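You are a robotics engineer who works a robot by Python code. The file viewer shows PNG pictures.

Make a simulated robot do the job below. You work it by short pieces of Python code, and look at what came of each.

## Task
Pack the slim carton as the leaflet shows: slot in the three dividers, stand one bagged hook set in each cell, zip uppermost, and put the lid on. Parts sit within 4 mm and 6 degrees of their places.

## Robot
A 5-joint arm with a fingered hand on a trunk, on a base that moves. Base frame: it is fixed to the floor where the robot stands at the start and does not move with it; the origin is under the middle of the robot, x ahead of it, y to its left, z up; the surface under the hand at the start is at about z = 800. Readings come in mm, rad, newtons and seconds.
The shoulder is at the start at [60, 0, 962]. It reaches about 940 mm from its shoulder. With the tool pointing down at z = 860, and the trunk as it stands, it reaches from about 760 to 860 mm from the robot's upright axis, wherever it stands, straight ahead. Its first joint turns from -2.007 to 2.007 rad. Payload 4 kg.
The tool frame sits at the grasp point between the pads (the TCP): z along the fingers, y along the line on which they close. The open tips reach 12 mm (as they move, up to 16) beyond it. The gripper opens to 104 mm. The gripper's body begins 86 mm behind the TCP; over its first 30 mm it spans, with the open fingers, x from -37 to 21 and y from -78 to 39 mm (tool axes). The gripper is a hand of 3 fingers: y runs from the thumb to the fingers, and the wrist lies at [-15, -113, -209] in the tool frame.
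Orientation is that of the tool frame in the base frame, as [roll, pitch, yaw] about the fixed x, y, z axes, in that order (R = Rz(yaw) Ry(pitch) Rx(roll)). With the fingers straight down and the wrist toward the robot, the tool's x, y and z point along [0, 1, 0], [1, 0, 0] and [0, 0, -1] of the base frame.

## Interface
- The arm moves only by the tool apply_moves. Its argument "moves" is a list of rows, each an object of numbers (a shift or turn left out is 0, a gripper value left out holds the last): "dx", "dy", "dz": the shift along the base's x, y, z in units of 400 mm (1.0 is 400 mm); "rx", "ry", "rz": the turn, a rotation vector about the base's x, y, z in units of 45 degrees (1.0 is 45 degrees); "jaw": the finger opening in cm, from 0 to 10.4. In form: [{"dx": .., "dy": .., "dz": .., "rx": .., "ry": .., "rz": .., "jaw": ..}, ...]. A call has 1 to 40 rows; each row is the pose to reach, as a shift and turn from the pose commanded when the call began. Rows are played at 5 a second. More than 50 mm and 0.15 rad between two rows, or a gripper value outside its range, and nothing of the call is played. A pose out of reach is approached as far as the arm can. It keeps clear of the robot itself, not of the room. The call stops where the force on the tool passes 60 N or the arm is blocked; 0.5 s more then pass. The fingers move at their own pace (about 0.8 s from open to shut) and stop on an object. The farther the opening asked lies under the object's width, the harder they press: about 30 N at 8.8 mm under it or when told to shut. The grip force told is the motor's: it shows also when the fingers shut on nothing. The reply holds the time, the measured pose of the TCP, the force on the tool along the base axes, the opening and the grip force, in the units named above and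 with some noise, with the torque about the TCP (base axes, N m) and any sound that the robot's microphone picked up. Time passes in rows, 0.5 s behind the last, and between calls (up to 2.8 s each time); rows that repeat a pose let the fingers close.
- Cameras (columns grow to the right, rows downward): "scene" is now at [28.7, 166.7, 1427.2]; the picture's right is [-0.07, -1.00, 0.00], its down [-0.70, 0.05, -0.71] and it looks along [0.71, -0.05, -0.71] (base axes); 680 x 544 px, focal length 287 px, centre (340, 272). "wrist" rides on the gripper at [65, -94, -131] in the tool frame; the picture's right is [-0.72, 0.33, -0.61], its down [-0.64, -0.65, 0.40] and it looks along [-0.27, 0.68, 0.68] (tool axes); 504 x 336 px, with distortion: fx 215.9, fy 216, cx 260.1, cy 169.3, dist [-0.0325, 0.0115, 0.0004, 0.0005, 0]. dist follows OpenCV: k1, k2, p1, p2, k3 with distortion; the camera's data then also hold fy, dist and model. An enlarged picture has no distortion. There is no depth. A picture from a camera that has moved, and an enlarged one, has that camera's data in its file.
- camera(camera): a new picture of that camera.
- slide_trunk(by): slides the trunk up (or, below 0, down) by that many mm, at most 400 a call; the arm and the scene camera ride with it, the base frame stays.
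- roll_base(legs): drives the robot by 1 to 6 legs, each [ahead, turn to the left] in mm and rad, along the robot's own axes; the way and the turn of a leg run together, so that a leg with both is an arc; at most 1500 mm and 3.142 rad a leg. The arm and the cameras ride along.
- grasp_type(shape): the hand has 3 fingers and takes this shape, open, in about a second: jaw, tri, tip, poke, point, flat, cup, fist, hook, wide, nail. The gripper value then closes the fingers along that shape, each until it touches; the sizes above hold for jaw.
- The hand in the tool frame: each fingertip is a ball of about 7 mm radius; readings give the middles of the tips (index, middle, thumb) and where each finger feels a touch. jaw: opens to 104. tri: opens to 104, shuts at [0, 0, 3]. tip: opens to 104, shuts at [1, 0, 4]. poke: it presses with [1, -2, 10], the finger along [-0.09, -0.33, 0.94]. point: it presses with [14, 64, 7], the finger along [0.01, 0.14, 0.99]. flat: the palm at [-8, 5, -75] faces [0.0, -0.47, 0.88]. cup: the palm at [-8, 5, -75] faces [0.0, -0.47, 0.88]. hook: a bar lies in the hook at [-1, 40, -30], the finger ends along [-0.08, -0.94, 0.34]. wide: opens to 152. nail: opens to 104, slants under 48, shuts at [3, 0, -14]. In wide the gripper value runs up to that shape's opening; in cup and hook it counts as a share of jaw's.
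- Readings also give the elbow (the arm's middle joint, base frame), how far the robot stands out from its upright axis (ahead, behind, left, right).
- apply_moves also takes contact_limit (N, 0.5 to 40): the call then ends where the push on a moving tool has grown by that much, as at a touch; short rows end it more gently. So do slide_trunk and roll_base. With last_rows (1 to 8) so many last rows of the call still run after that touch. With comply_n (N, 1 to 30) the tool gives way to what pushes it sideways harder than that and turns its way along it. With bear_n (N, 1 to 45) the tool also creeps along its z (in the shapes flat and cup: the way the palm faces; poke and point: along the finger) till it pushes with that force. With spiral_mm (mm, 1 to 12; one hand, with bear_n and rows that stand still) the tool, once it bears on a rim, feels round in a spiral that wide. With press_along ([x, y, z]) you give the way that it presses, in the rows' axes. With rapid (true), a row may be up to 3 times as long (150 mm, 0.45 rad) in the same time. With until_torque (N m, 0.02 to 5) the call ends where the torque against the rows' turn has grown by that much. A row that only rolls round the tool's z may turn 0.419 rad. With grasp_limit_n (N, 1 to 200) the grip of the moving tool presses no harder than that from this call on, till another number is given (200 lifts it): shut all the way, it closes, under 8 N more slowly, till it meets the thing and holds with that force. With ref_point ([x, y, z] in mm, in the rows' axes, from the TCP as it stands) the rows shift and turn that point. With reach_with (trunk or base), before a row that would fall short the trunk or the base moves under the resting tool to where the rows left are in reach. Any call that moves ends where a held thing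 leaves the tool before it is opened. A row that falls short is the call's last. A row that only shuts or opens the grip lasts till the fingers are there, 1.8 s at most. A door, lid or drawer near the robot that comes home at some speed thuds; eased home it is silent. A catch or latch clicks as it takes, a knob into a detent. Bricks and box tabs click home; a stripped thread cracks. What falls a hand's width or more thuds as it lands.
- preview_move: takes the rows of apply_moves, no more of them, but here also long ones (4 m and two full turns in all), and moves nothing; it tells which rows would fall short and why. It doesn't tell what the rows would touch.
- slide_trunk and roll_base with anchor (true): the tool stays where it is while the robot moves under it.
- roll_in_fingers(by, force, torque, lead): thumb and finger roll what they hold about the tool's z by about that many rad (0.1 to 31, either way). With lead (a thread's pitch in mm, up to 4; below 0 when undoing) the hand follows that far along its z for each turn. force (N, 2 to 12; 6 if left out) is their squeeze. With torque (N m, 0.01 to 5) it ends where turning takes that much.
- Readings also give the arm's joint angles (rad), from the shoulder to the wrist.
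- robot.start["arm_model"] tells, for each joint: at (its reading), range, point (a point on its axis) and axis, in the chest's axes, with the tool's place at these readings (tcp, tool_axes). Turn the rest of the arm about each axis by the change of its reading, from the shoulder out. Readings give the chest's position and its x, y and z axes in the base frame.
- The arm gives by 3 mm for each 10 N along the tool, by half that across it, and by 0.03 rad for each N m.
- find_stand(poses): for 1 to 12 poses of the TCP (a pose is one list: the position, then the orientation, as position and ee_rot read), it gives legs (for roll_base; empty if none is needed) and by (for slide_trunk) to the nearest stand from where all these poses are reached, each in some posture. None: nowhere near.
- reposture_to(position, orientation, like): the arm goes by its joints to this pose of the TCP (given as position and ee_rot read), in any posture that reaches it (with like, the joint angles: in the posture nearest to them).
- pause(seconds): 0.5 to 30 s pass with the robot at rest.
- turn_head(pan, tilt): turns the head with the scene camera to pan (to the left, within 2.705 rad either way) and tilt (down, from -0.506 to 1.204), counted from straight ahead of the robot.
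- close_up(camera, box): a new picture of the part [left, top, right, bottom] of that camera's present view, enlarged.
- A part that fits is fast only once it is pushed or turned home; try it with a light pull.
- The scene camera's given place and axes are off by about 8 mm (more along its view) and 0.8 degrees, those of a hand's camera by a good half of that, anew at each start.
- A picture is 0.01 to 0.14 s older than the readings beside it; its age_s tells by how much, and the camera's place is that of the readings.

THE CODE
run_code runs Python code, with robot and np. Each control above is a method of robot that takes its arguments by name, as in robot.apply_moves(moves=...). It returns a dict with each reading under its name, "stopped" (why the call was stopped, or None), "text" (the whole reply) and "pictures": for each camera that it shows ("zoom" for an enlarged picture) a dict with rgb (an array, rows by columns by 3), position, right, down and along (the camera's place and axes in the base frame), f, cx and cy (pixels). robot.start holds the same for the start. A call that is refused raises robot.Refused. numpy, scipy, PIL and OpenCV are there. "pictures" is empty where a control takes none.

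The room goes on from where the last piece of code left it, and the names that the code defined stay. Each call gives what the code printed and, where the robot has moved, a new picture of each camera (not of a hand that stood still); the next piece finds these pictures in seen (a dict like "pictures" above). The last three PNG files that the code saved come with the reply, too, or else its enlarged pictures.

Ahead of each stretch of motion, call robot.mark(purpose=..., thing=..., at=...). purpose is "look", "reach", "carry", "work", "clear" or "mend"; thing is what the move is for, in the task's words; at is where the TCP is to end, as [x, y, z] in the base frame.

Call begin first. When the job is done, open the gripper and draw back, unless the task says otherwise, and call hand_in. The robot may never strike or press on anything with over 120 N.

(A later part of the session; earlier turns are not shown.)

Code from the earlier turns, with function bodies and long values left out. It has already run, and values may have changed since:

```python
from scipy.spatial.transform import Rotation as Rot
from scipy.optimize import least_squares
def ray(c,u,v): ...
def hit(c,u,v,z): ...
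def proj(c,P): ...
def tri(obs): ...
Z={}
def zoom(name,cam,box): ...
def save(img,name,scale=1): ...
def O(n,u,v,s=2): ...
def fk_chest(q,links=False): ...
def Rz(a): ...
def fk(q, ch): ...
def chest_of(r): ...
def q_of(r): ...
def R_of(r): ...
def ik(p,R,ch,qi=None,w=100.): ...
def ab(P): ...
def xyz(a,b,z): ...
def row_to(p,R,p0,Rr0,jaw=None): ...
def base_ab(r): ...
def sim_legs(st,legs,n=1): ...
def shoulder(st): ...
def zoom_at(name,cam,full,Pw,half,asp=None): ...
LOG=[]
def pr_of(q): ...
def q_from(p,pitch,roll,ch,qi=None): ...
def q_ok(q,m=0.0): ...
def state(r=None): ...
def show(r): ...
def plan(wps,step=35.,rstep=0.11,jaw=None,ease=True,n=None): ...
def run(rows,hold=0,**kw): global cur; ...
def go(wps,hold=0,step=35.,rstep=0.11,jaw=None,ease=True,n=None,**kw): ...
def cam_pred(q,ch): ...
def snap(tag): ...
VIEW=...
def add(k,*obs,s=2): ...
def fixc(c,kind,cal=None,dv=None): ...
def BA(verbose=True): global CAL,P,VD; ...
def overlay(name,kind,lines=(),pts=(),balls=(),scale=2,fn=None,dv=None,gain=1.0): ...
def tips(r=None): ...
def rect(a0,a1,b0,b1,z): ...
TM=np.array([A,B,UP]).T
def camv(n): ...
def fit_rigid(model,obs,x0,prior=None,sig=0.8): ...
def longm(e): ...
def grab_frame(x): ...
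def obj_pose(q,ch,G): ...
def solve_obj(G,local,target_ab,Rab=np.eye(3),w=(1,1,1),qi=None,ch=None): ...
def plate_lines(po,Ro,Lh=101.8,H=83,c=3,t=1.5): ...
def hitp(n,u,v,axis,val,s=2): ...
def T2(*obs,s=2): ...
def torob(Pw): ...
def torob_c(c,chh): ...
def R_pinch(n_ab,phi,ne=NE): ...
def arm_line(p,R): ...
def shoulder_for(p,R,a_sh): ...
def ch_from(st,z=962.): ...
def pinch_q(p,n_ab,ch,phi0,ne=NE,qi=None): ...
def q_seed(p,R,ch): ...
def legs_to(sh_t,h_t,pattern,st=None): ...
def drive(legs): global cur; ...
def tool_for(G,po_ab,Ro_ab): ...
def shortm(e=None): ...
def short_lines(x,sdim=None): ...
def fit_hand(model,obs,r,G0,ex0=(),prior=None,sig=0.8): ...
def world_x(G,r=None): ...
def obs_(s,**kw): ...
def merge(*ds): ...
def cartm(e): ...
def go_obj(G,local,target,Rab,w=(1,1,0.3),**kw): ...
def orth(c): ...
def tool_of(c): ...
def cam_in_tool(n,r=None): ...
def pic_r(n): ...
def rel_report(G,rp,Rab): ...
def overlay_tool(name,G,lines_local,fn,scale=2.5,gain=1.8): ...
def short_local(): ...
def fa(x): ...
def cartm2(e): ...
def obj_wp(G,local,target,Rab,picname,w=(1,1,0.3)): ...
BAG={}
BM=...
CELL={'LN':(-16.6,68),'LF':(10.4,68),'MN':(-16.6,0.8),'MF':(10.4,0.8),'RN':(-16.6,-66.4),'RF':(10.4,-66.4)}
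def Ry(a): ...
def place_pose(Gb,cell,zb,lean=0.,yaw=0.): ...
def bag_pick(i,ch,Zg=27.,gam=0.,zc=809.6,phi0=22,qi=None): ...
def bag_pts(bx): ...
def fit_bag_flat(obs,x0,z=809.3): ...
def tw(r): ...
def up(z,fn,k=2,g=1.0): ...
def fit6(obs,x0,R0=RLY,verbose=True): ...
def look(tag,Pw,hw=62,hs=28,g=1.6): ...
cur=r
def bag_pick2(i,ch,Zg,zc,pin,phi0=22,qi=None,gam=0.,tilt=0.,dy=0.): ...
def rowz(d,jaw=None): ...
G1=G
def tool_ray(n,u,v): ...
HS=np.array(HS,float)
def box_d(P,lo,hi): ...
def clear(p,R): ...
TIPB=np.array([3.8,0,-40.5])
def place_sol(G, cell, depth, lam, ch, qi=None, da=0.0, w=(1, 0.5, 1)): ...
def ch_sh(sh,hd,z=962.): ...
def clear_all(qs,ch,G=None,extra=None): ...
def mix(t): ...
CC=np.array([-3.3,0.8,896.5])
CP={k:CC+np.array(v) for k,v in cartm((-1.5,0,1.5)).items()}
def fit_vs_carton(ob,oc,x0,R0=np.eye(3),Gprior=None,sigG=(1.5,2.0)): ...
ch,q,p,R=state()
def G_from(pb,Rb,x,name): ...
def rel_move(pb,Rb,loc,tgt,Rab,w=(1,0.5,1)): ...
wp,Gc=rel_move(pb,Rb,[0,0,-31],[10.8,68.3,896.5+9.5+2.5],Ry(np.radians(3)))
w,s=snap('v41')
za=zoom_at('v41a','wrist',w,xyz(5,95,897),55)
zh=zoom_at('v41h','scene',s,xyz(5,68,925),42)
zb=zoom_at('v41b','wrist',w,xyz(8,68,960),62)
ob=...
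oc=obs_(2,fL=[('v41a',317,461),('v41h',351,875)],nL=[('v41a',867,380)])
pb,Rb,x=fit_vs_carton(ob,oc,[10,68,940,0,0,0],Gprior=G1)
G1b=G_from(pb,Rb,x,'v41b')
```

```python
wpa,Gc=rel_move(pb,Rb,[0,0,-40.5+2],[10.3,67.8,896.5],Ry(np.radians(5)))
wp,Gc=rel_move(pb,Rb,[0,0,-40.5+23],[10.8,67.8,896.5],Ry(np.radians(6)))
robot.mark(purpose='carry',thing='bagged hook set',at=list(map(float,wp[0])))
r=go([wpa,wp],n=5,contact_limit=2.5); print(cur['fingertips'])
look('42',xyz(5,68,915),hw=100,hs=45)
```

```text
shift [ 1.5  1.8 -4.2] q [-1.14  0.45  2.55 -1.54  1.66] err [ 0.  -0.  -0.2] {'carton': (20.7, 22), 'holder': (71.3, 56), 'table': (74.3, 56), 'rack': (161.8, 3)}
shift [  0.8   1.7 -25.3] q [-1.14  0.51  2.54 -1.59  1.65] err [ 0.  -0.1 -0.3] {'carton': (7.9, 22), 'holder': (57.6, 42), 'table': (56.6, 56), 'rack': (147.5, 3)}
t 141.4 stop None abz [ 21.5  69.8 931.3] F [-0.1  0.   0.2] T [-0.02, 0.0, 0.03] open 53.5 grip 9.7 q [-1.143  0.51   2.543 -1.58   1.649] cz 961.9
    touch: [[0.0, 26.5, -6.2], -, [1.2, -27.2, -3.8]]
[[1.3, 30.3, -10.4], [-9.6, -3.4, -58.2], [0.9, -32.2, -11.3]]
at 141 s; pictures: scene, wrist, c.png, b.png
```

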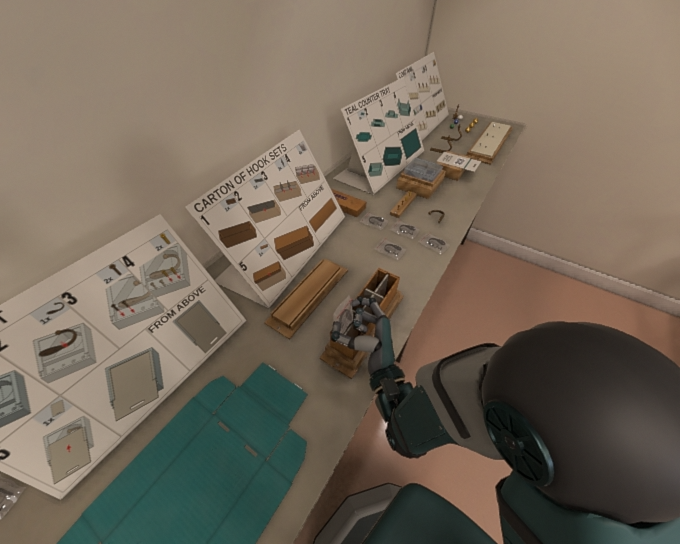

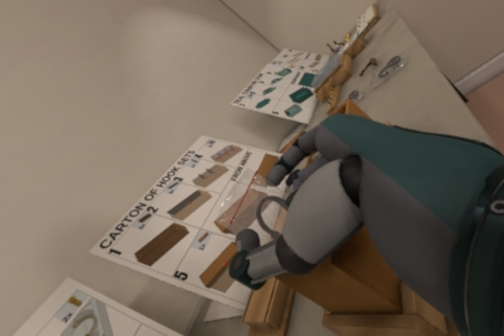

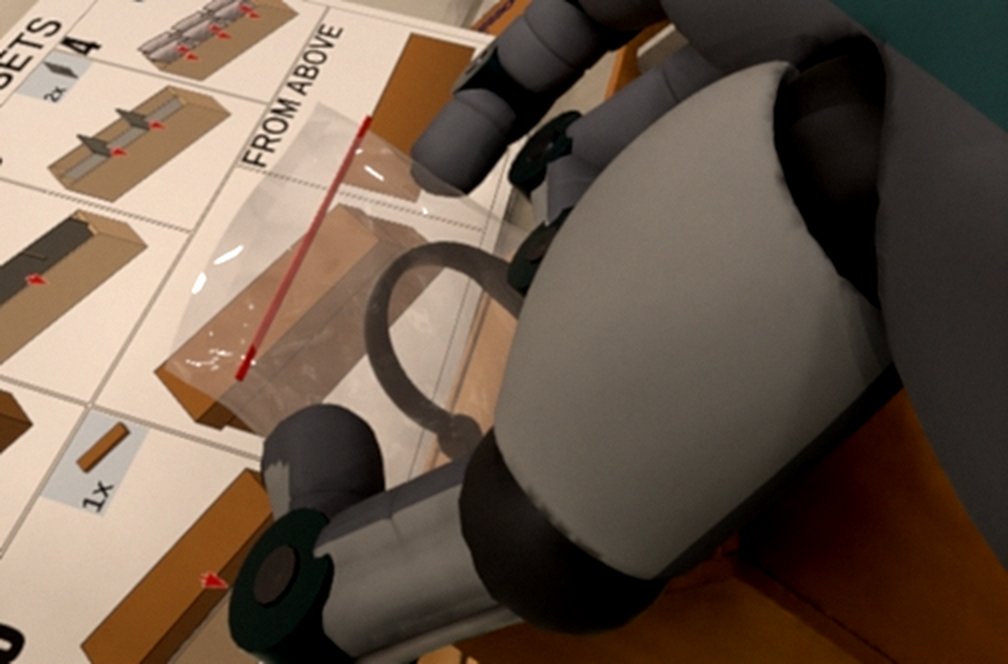

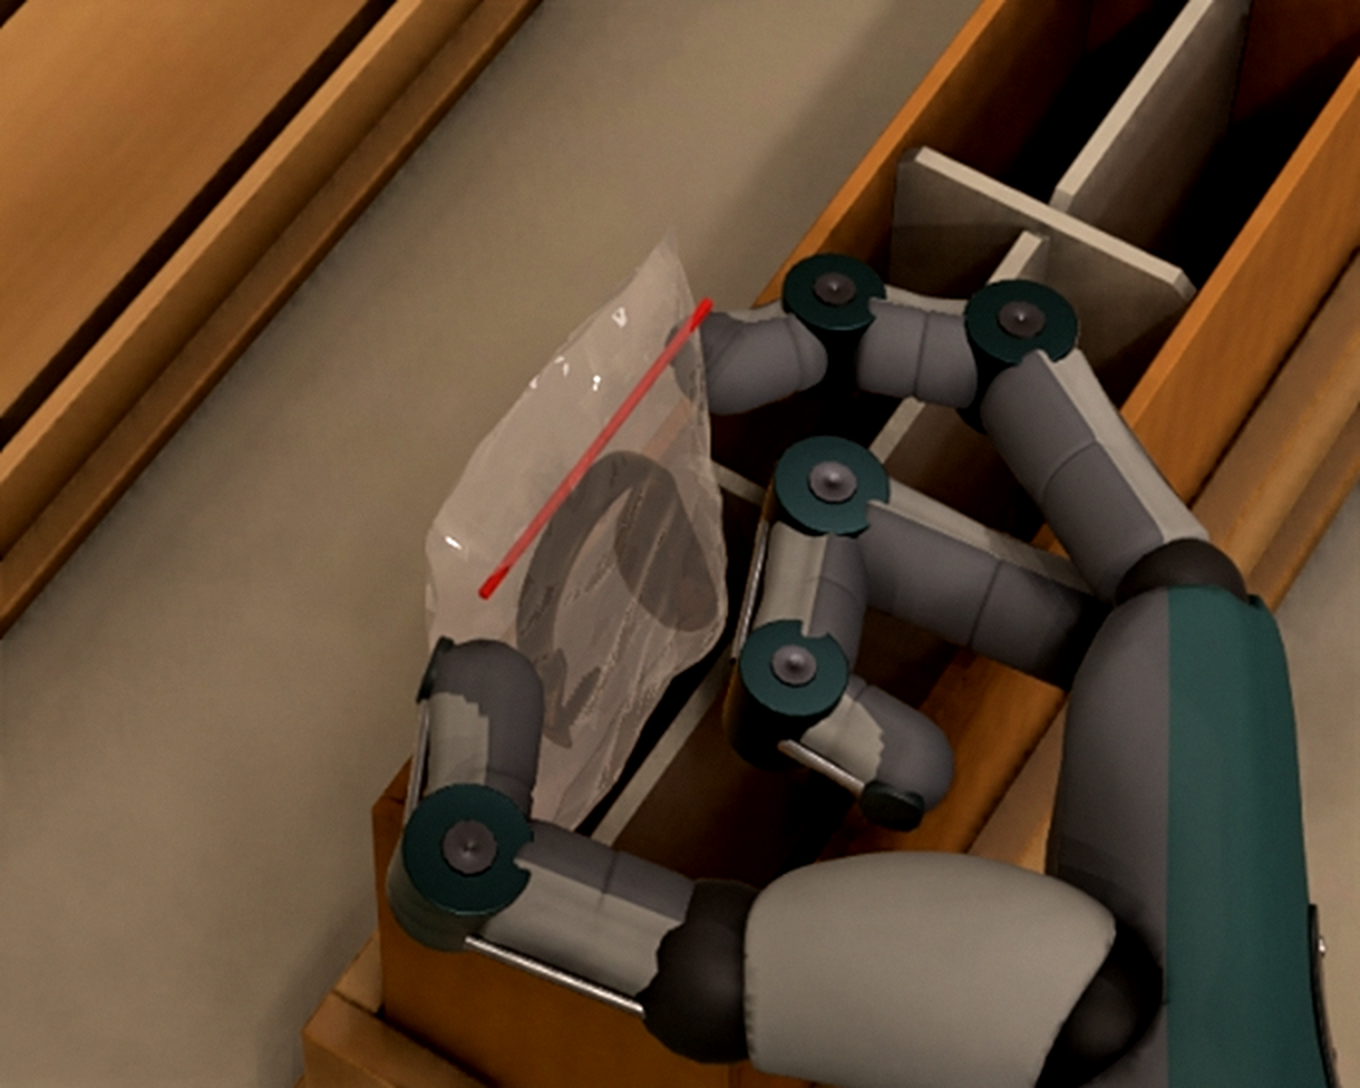

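```python
r=run([{'dz':-4/400},{'dz':-7/400}],contact_limit=2.5)
robot.mark(purpose='clear',thing='bagged hook set',at=list(map(float,cur['position'])))
r=run([{'jaw':6.6}]); print(cur['fingertips'])
look('43',xyz(5,68,900),hw=100,hs=45)
```

```text
t 142.1 stop None abz [ 22.   68.8 924.7] F [ 0.6 -0.4  0. ] T [0.0, -0.02, -0.01] open 53.5 grip 9.9 q [-1.141  0.538  2.536 -1.602  1.649] cz 961.9
    touch: [[-0.1, 27.4, -6.8], -, [1.8, -28.0, -2.9]]
t 143.4 stop None abz [ 22.2  68.8 924.7] F [-0.6  0.1 -0.7] T [-0.02, -0.01, -0.03] open 66.3 grip 0.0 q [-1.143  0.538  2.536 -1.6    1.649] cz 961.9
    mean force: [-0.03, 0.03, 0.01]
[[-0.4, 40.4, 0.8], [-8.7, -4.2, -47.8], [-0.6, -40.9, -1.3]]
at 143 s; pictures: scene, wrist, c.png, b.png
```

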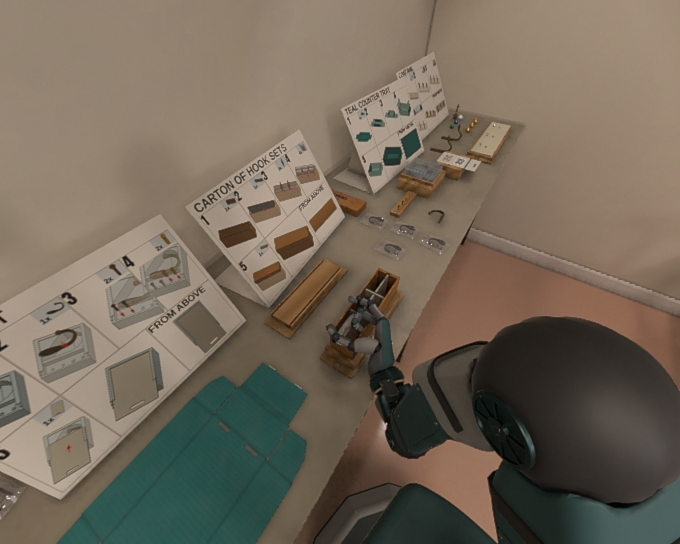

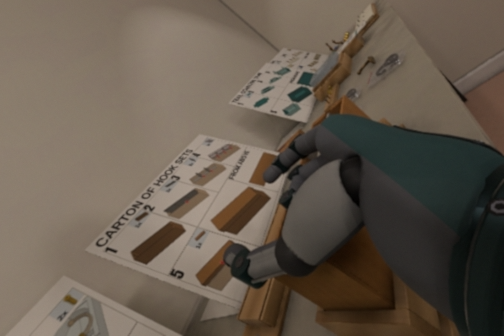

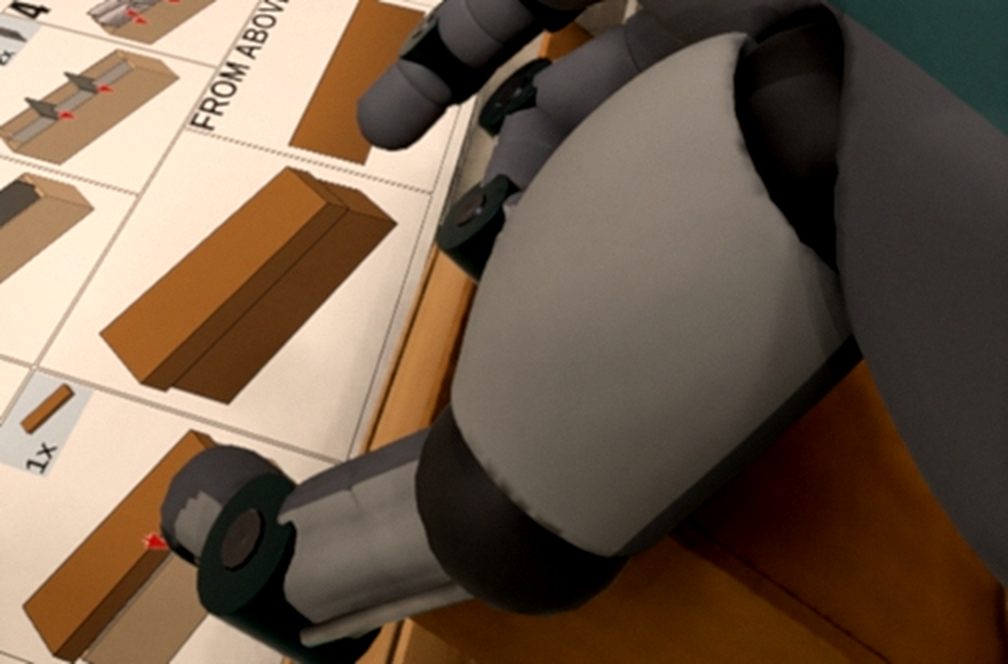

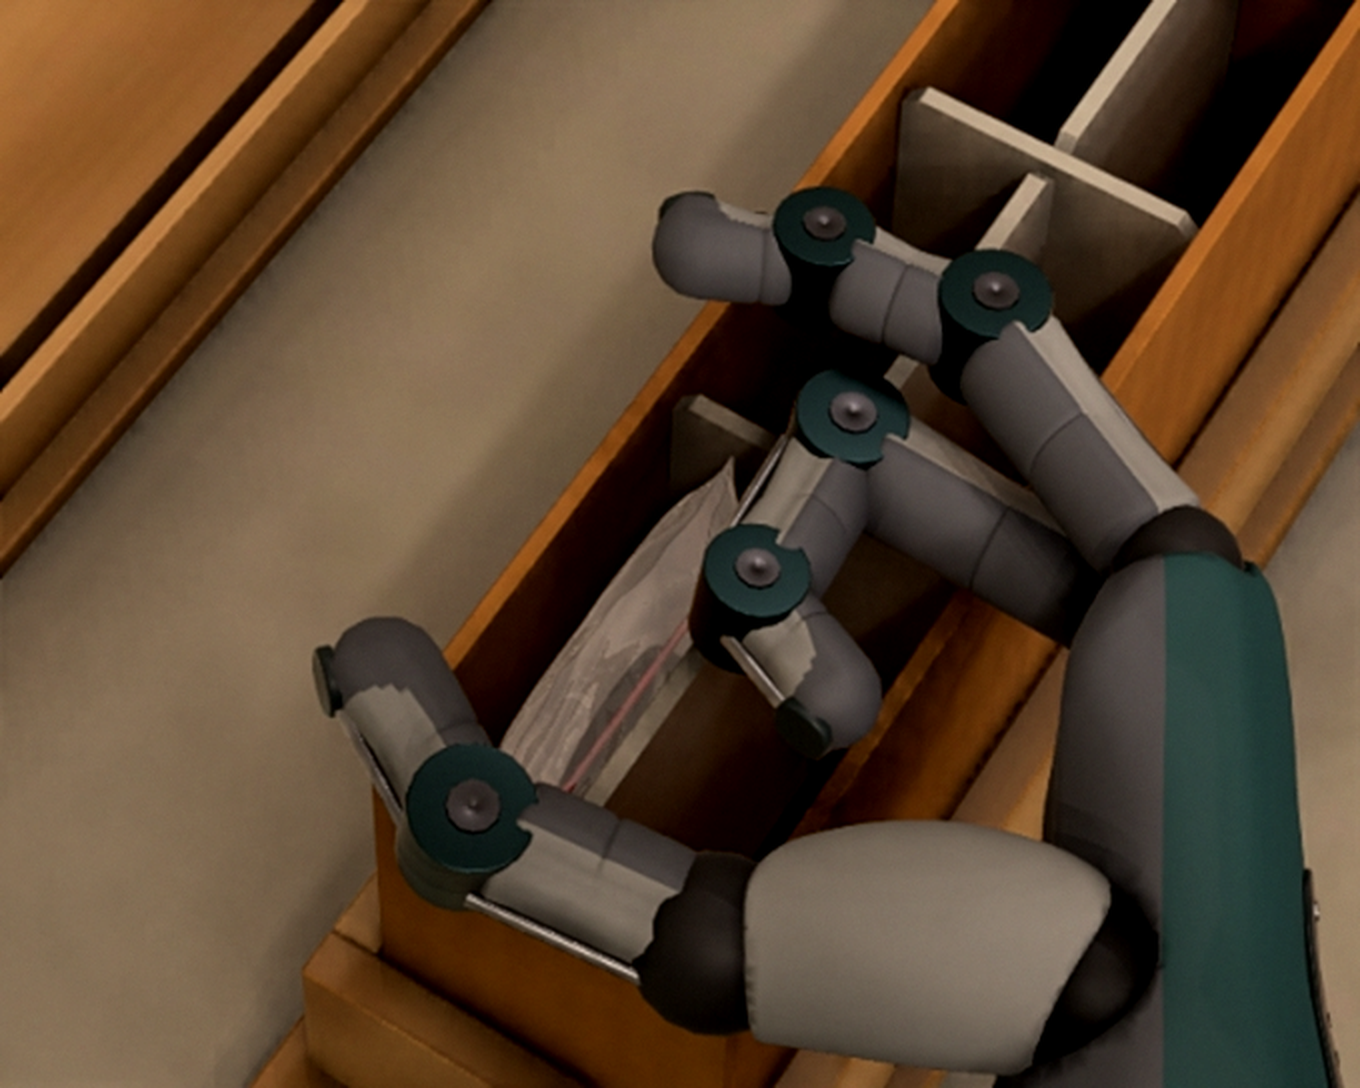

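```python
PINC=[0.5,-0.6,-9.7]   # middle between the tips when closed on a bag
ch,q,p,R=state(); st=base_ab(cur); print(shoulder(st))
def pick_nail(i,ch,Zg,gam,tilt=1.0,qi=None):
    qg,e,pg,G,phi=bag_pick2(i,ch,Zg=Zg,zc=813.0,pin=PINC,phi0=27,qi=qi,gam=gam,tilt=tilt)
    return qg,e,pg,G,phi
for cz in (962,900,860):
    ch_=ch.copy(); ch_[2]=cz
    for gam in (6,9,12):
        qg,e,pg,G,phi=pick_nail(2,ch_,20,gam)
        for lam in (6,):
            wp,ee,qp=place_sol(G,'LN',30,lam,ch_)
            print(cz,gam,'pick',qg.round(2),round(e,1),'phi',round(phi,1),'| place',qp.round(2),ee.round(1),ab(wp[0]).round(0),clear(*fk(qp,ch_)))
```

```text
[-399.843  339.491]
962 6 pick [-0.84  0.96  1.13  0.27  0.75] 0.0 phi 28.5 | place [-1.11  0.78  2.46 -2.07  1.76] [ 0.6 -2.1 -2.1] [ -9.  67. 930.] {'carton': (4.0, 9), 'holder': (38.9, 34), 'table': (20.8, 56), 'rack': (165.6, 3)}
962 9 pick [-0.84  0.97  1.09  0.33  0.68] 0.0 phi 25.2 | place [-1.1   0.78  2.47 -2.07  1.7 ] [ 1.  -3.4 -3.5] [-10.  67. 930.] {'carton': (5.7, 10), 'holder': (39.3, 34), 'table': (23.3, 56), 'rack': (164.8, 3)}
962 12 pick [-0.84  0.99  1.04  0.39  0.61] 0.0 phi 22.1 | place [-1.1   0.77  2.48 -2.07  1.64] [ 1.3 -4.5 -4.7] [-10.  67. 930.] {'carton': (7.3, 10), 'holder': (39.8, 34), 'table': (25.6, 56), 'rack': (163.9, 3)}
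900 6 pick [-0.84  0.88  1.1   0.39  0.75] 0.0 phi 28.5 | place [-1.11  0.54  2.54 -1.9   1.76] [ 0.6 -2.1 -2.1] [ -9.  67. 930.] {'carton': (4.0, 9), 'holder': (38.9, 34), 'table': (20.8, 56), 'rack': (165.6, 3)}
900 9 pick [-0.84  0.9   1.05  0.45  0.68] 0.0 phi 25.2 | place [-1.1   0.53  2.54 -1.9   1.7 ] [ 1.  -3.4 -3.5] [-10.  67. 930.] {'carton': (5.7, 10), 'holder': (39.3, 34), 'table': (23.3, 56), 'rack': (164.8, 3)}
900 12 pick [-0.84  0.92  1.    0.51  0.61] 0.0 phi 22.1 | place [-1.1   0.53  2.55 -1.9   1.64] [ 1.3 -4.5 -4.7] [-10.  67. 930.] {'carton': (7.3, 10), 'holder': (39.8, 34), 'table': (25.6, 56), 'rack': (163.9, 3)}
860 6 pick [-0.84  0.84  1.06  0.47  0.75] 0.0 phi 28.5 | place [-1.11  0.38  2.57 -1.77  1.76] [ 0.6 -2.1 -2.1] [ -9.  67. 930.] {'carton': (4.0, 9), 'holder': (38.9, 34), 'table': (20.8, 56), 'rack': (165.6, 3)}
860 9 pick [-0.84  0.86  1.    0.54  0.68] 0.0 phi 25.2 | place [-1.1   0.38  2.57 -1.77  1.7 ] [ 1.  -3.4 -3.5] [-10.  67. 930.] {'carton': (5.7, 10), 'holder': (39.3, 34), 'table': (23.3, 56), 'rack': (164.8, 3)}
860 12 pick [-0.84  0.88  0.94  0.59  0.61] 0.0 phi 22.1 | place [-1.1   0.37  2.57 -1.76  1.64] [ 1.3 -4.5 -4.7] [-10.  67. 930.] {'carton': (7.3, 10), 'holder': (39.8, 34), 'table': (25.6, 56), 'rack': (163.9, 3)}
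at 143 s; pictures: none, as the robot has not moved
```

```python
ch,q,p,R=state(); ch_l=ch.copy(); ch_l[2]-=50
qg,e,pg,G,phi=pick_nail(2,ch_l,20,8.)
print(phi,qg,ab(pg))
# stands for the far middle cell
for lam in (4,8):
    Ro=Ry(np.radians(lam)); pp,RR=tool_for(G,np.r_[CELL['MF'],896.]-Ro@np.array([0,0,-40.5+26]),Ro)
    sh=shoulder_for(pp,RR,-415); ch_=ch_sh(sh,-102,ch_l[2]); wp,ee,qp=place_sol(G,'MF',26,lam,ch_); print(sh,qp.round(2),ee.round(1),clear(*fk(qp,ch_)))
ppre=pg+[0,0,26+50]
q_pre,_=q_from(ppre-[0,0,50],*pr_of(qg),ch_l,qg)
p0r=pr_of(q); p1r=pr_of(qg)
wps=[(p+xyz(-4,-8,22)-xyz(0,0,0),*mix(0.04),6.6),(xyz(30,-30,975),*mix(0.3),6.4),(xyz(62,-170,955),*mix(0.75),6.1),(ppre,*p1r,6.1)]
rows,qs=plan(wps,step=40,rstep=0.125); print(len(rows)); print(clear_all(qs,ch))
for qq in qs[::2]: print(ab(fk(qq,ch)[0]).round(0),qq.round(2))
```

```text
26.256678023115036 [-0.841  0.903  1.075  0.407  0.699] [  87.11  -269.574  804.069]
[-415.     266.977] [-1.16  0.59  2.44 -1.84  1.69] [ 0. -0. -0.] {'carton': (-0.8, 22), 'holder': (28.1, 56), 'table': (15.1, 56), 'rack': (146.3, 3)}
[-415.     258.538] [-1.18  0.53  2.48 -1.77  1.65] [ 0. -0. -0.] {'carton': (-0.7, 22), 'holder': (34.0, 56), 'table': (24.0, 56), 'rack': (144.8, 3)}
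13
{'carton': (22.1, 0, 14), 'holder': (76.4, 0, 56), 'table': (78.2, 0, 56), 'rack': (116.0, 12, 5)}
[ 18.  61. 945.] [-1.12  0.41  2.56 -1.47  1.61]
[ 21.  20. 967.] [-1.06  0.26  2.5  -1.13  1.49]
[ 33. -48. 975.] [-0.99  0.22  2.29 -0.71  1.31]
[  48. -115.  967.] [-0.93  0.3   2.   -0.3   1.1 ]
[  64. -179.  952.] [-0.89  0.47  1.66  0.06  0.91]
[  77. -231.  917.] [-0.86  0.67  1.34  0.29  0.79]
[  87. -270.  880.] [-0.84  0.88  1.05  0.46  0.7 ]
at 143 s; pictures: none, as the robot has not moved
```

```python
wps=[(p+xyz(3,-14,22)-xyz(0,0,0),*mix(0.04),6.6),(xyz(36,-40,975),*mix(0.32),6.4),(xyz(64,-175,955),*mix(0.76),6.1),(ppre,*p1r,6.1)]
rows,qs=plan(wps,step=40,rstep=0.125); print(len(rows),clear_all(qs,ch),np.max(qs,0).round(2))
robot.mark(purpose='reach',thing='bagged hook set',at=list(map(float,pg)))
r=run(rows)
r=robot.slide_trunk(by=-50); cur=r; LOG.append(r); show(r)
look('44',xyz(68,-268,812),hw=70,hs=32)
zc=zoom_at('v44c','scene',Z['v44s'],xyz(0,50,890),36); up(zc,'/tmp/a.png',2,1.6); VIEW['v44c']='44s'
```

```text
14 {'carton': (16.0, 0, 14), 'holder': (69.6, 0, 56), 'table': (73.3, 0, 56), 'rack': (116.0, 13, 5)} [-0.84  0.88  2.53  0.46  1.62]
t 146.7 stop None abz [  87.1 -270.2  882.6] F [ 0.4  0.4 -0.2] T [-0.01, -0.03, 0.0] open 62.0 grip 0.1 q [-0.841  0.876  1.042  0.468  0.702] cz 962.0
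t 147.9 stop None abz [  87.8 -270.6  832.6] F [-0.5  0.3  0.9] T [0.04, 0.03, -0.02] open 62.0 grip 0.0 q [-0.841  0.874  1.045  0.461  0.703] cz 912.5
at 148 s; pictures: scene, wrist, c.png, b.png, a.png
```

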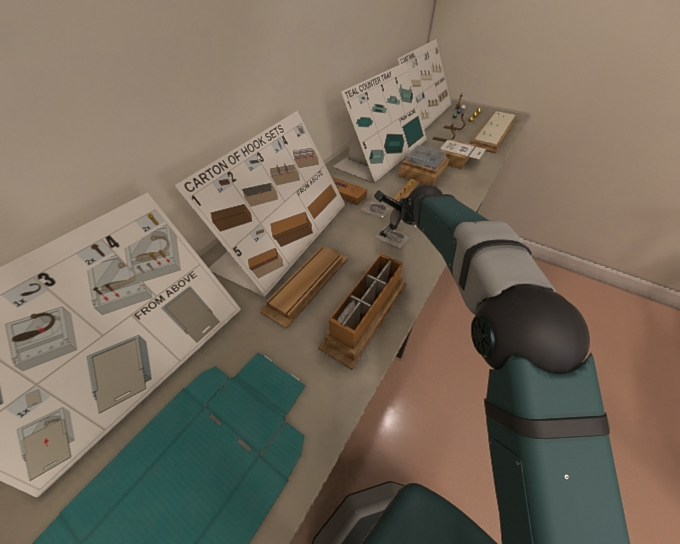

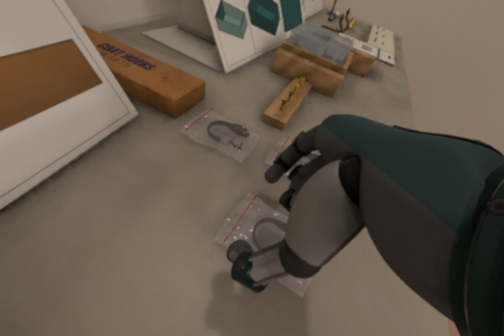

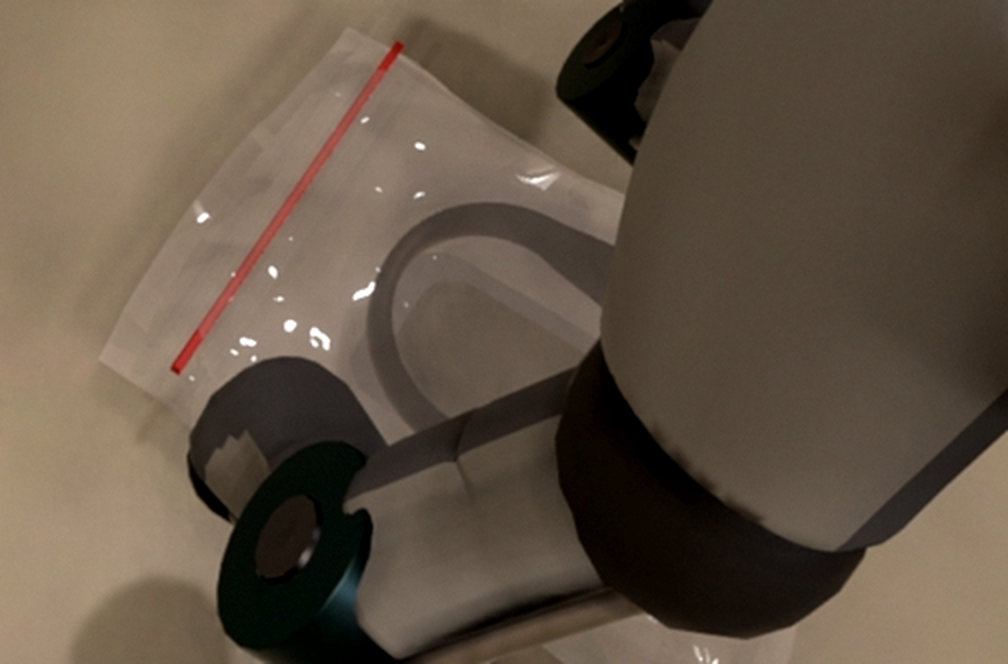

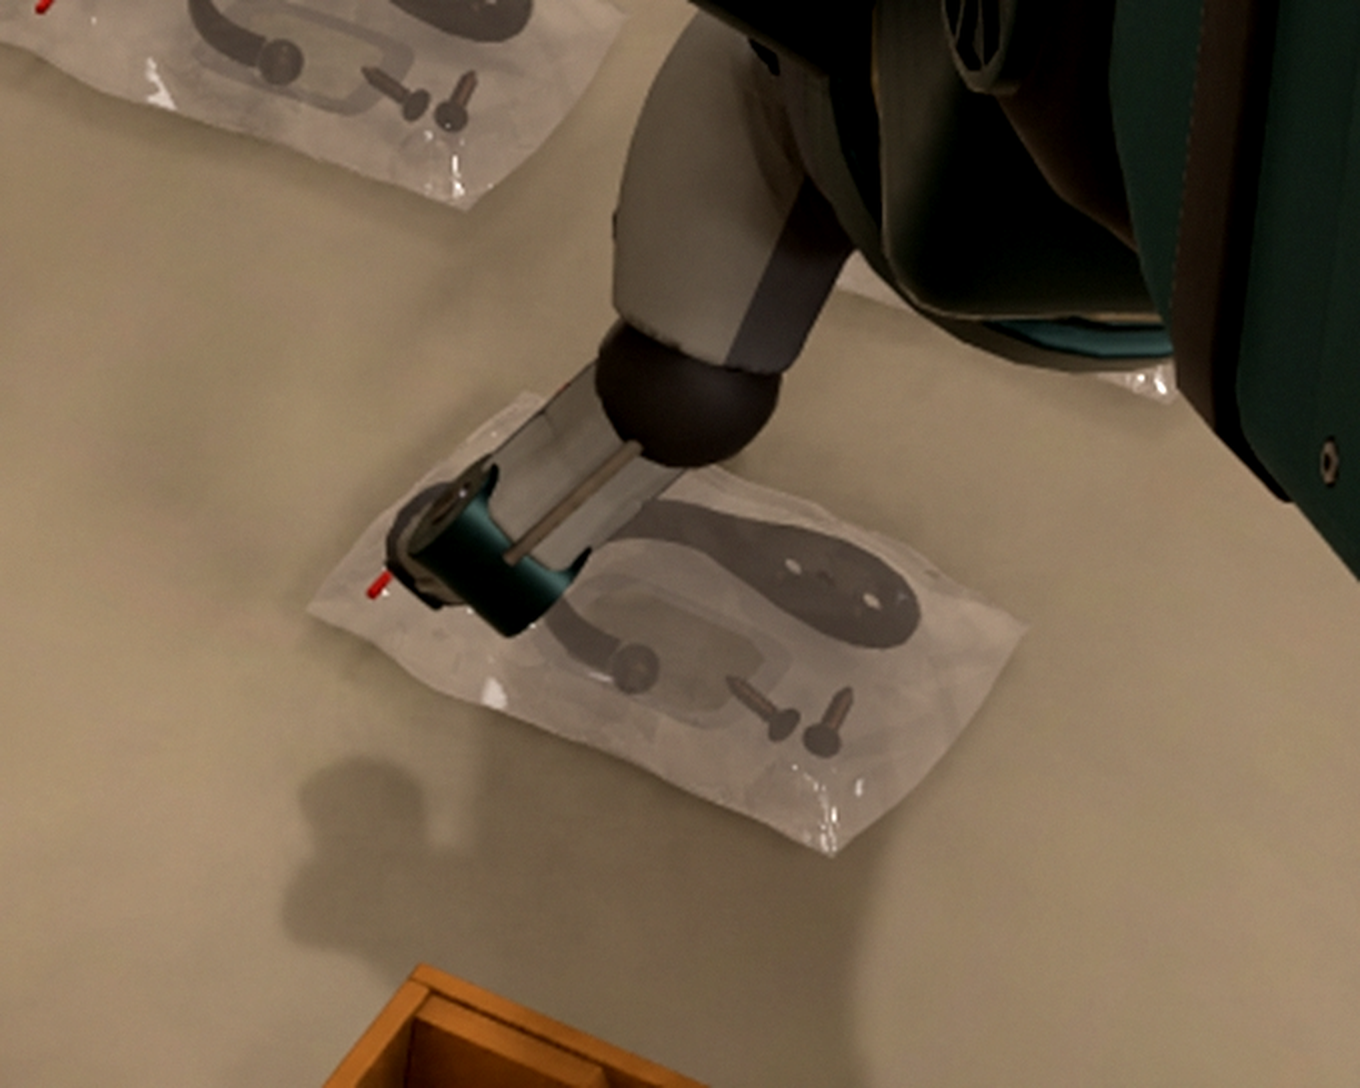

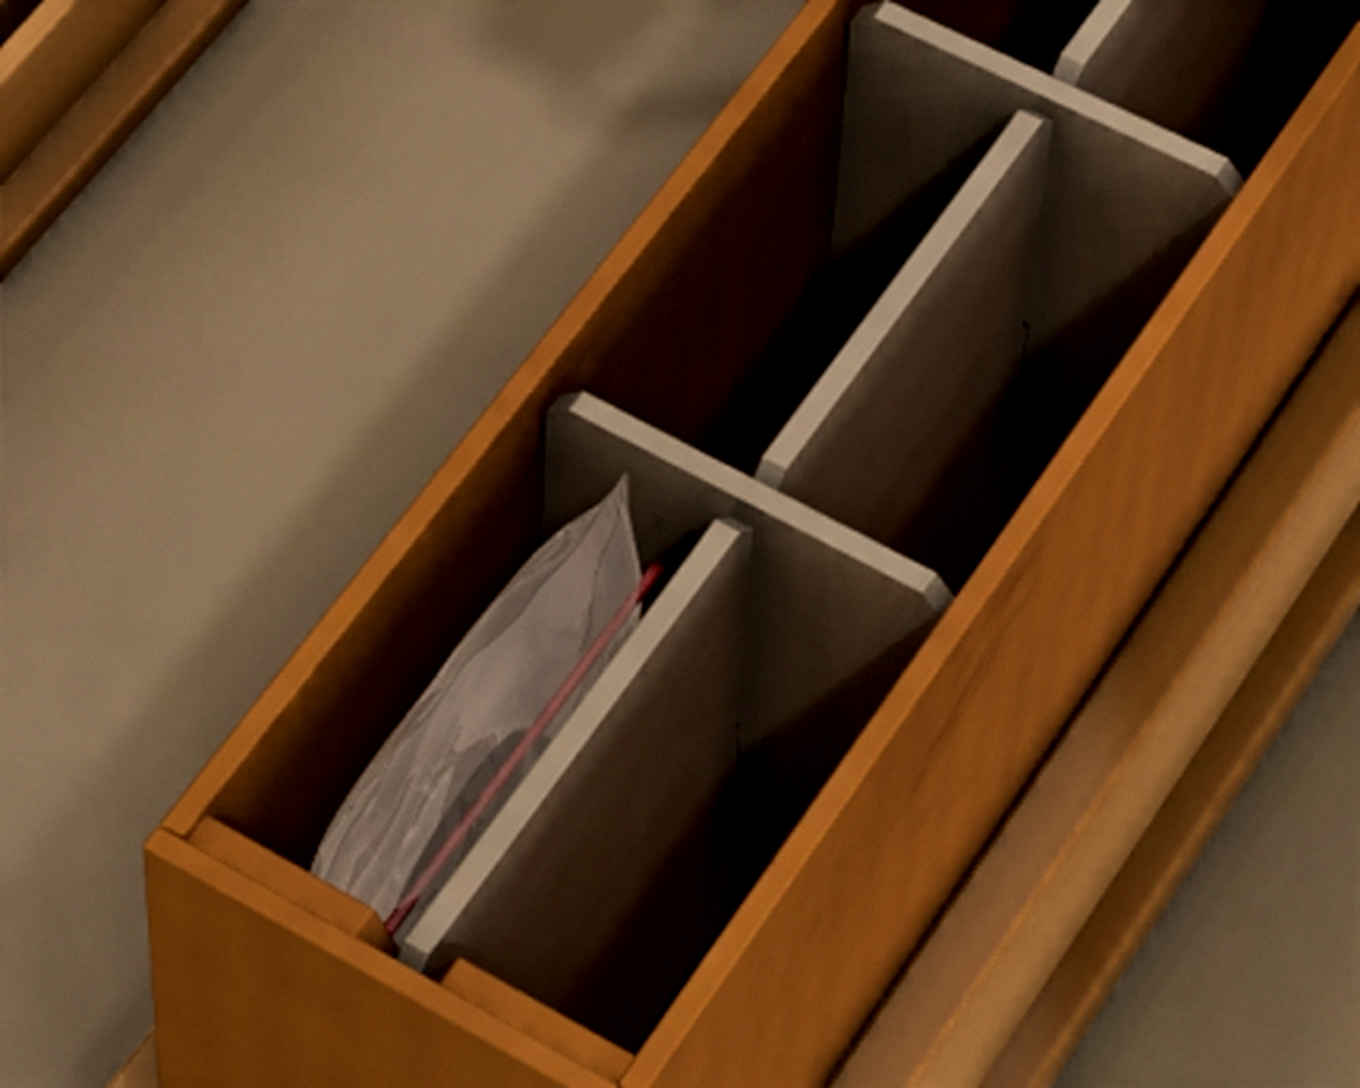

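```python
n='v44c'
fl=hitp(n,146,846,2,896.5); print('fL',fl.round(1)); o=fl-CP['fL']
for nm,uv,z in [('tr',(627,475),891.7),('zR',(655,568),883),('zL',(388,928),883),('divL far',(404,940),895),('divL near',(423,953),895),('s1L far',(714,520),895),('s1L near',(735,530),895),('short far top',(582,393),895),('short near top',(936,571),895)]:
    print(nm,(hitp(n,*uv,2,z)-o).round(1))
ob=obs_(2,zL=[('v44a',177,371),('v44h',373,595)],zR=[('v44a',399,44)],tl=[('v44a',100,358),('v44h',308,608)],tr=[('v44a',348,29),('v44h',527,392)],bl=[('v44h',834,855)],br=[('v44h',1029,628)],ball=[('v44h',635,668)])
pb,Rb=fit6(ob,[63,-268,810,0,0,0]); print(fit_bag_flat(ob,BAG[2]),BAG[2]); print(ab(pic_r('v44a')['position']), ab(state()[2]))
```

```text
fL [ 25.8 107.7 896.5]
tr [  9.8  38.  891.7]
zR [  4.   41.3 883. ]
zL [  3.9  94.3 883. ]
divL far [ -2.1 100.7 895. ]
divL near [ -4.5 100.9 895. ]
s1L far [ -2.1  40.1 895. ]
s1L near [ -4.6  40.  895. ]
short far top [ 18.4  33.4 895. ]
short near top [-24.9  33.  895. ]
pos [  63.8 -267.9  808.9] rot deg [ 0.1 -0.2 -3.2] off [-0.3 -0.1  0. ] res [-0.6 -0.4  0.1 -0.3  0.7 -0.1  0.5  0.4  0.5 -0.2 -0.5  0.1 -0.7  0.5 -0.6  0.6  0.4 -0.5  0.3 -0.  -0.2 -0.1  0. ]
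bag [  63.6 -267.7] -3.3 [-0.2  0.1 -0.6 -0.4  1.5  0.1  0.9  0.9 -0.  -0.2  0.3  0.3 -0.9  0.3 -1.2 -0.1  0.3 -1.4 -0.2 -0.5]
[  63.586 -267.744   -0.057] [  63.27  -268.5     -0.049]
[  87.072 -270.213  831.685] [  87.496 -270.793  833.816]
at 148 s; pictures: none, as the robot has not moved
```

```python
BAG[2]=np.array([63.7,-268.1,np.radians(-3.2)])
def nail_grab(i,Zg,gam,zest,tilt=1.0,zc=807.0,pre=3.3):
    ch,q,p,R=state()
    qg,e,pg,G,phi=pick_nail(i,ch,Zg,gam,tilt=tilt,qi=q); Rg=fk(qg,ch)[1]; zt=Rg[:,2]
    dz=p[2]-zest
    Pc=pg+zt*(zc-pg[2])/zt[2]+[0,0,dz]
    pr=pr_of(qg); K=[(p*0.55+Pc*0.45,6.15),(Pc+[0,0,4],6.15),(Pc+zt*0.5,6.15),(Pc+zt*pre,6.15),(Pc+zt*(pre+1.9),5.75),(Pc+zt*(pre+3.7),5.4),(Pc+zt*(pre+5.1),5.05),(Pc+zt*(pre+5.5),4.7)]
    K[0]=(np.r_[Pc[:2]*0.8+p[:2]*0.2,K[0][0][2]],6.15)
    rows=[]; qi=q
    for P_,j in K:
        qi,e=q_from(P_,pr[0],pr[1],ch,qi); rows.append(row_to(*fk(qi,ch),p,R,j))
    print('phi',round(phi,1),'Pc',ab(Pc).round(1))
    robot.mark(purpose='reach',thing='bagged hook set',at=list(map(float,pg)))
    r=run(rows,grasp_limit_n=10); print(tw(cur),cur['fingertips'],cur.get('touch')); return G
G2=nail_grab(2,20,8.,832.7)
look('45',xyz(72,-268,812),hw=70,hs=32)
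```

```text
phi 26.8 Pc [  86.2 -269.5  808.1]
t 149.8 stop None abz [  88.4 -269.1  804.1] F [-1.3  0.5  8.3] T [-0.06, 0.03, -0.01] open 58.5 grip 5.0 q [-0.843  0.904  1.082  0.391  0.705] cz 912.7
    touch: [[-1.6, 30.4, -1.0], -, [-2.7, -31.3, -1.3]]
[(array([  89.7, -301.8,  808.9]), array([-0.4,  2.2, -5. ])), (array([  83. , -234.5,  810.3]), array([-0.3, -3.7, -5.9]))] [[0.8, 32.6, -5.4], [-9.1, -3.5, -53.7], [0.5, -35.0, -6.2]] [[-1.6, 30.4, -1.0], None, [-2.7, -31.3, -1.3]]
at 150 s; pictures: scene, wrist, c.png, b.png
```

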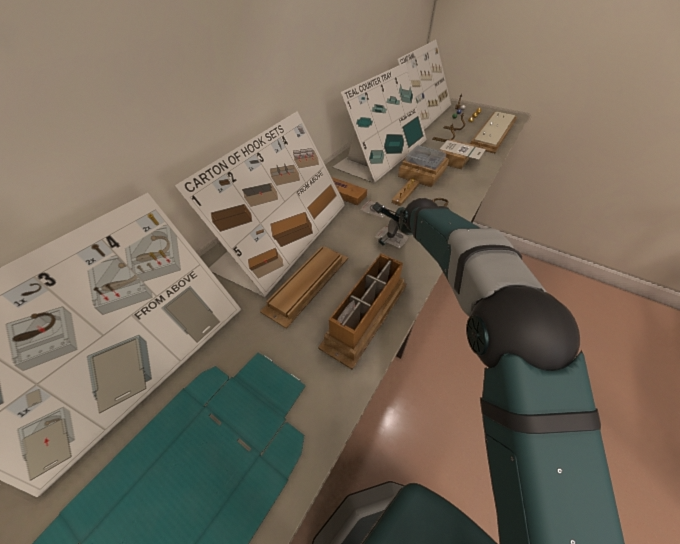

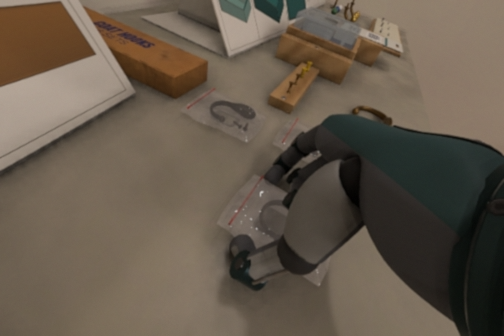

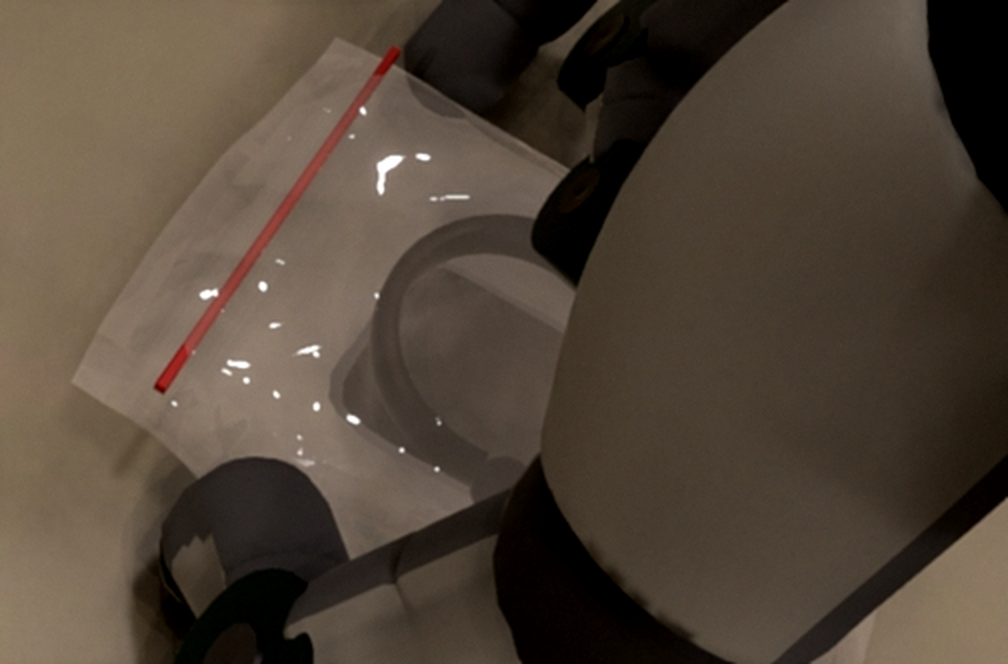

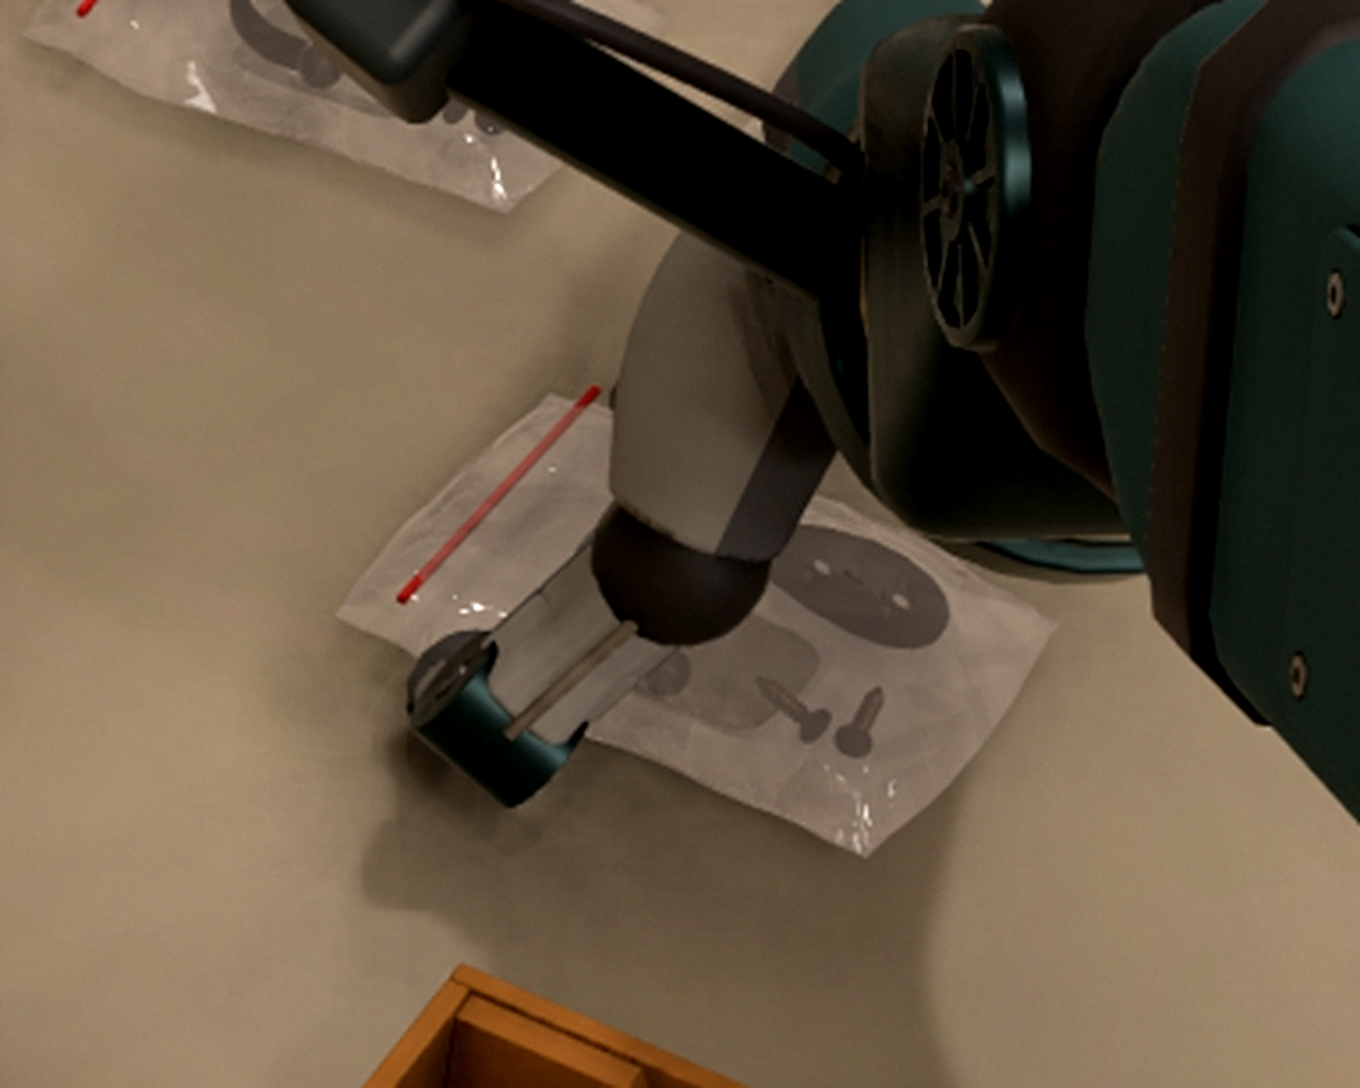

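```python
robot.mark(purpose='carry',thing='bagged hook set',at=list(map(float,xyz(88,-269,826))))
r=run([{'dz':d/400} for d in (3,6,9,12,17,25)])
print(tw(cur),cur['fingertips'],cur.get('touch'))
look('46',xyz(72,-268,832),hw=70,hs=32)
```

```text
t 151.5 stop stopped in row 6: the held thing left the tool; the commanded pose is now the measured one abz [  89.6 -269.8  815.3] F [-1.  -0.1 -0.7] T [0.0, 0.0, 0.03] open 53.8 grip 10.4 q [-0.845  0.895  1.061  0.428  0.705] cz 912.6
    stopped in row 6: the held thing left the tool; the commanded pose is now the measured one
[(array([  88. , -297.7,  823.8]), None), (array([  83.6, -241.6,  826.1]), None)] [[0.4, 27.5, -9.9], [-8.9, -3.1, -49.7], [1.4, -28.8, -10.8]] None
at 152 s; pictures: scene, wrist, c.png, b.png
```

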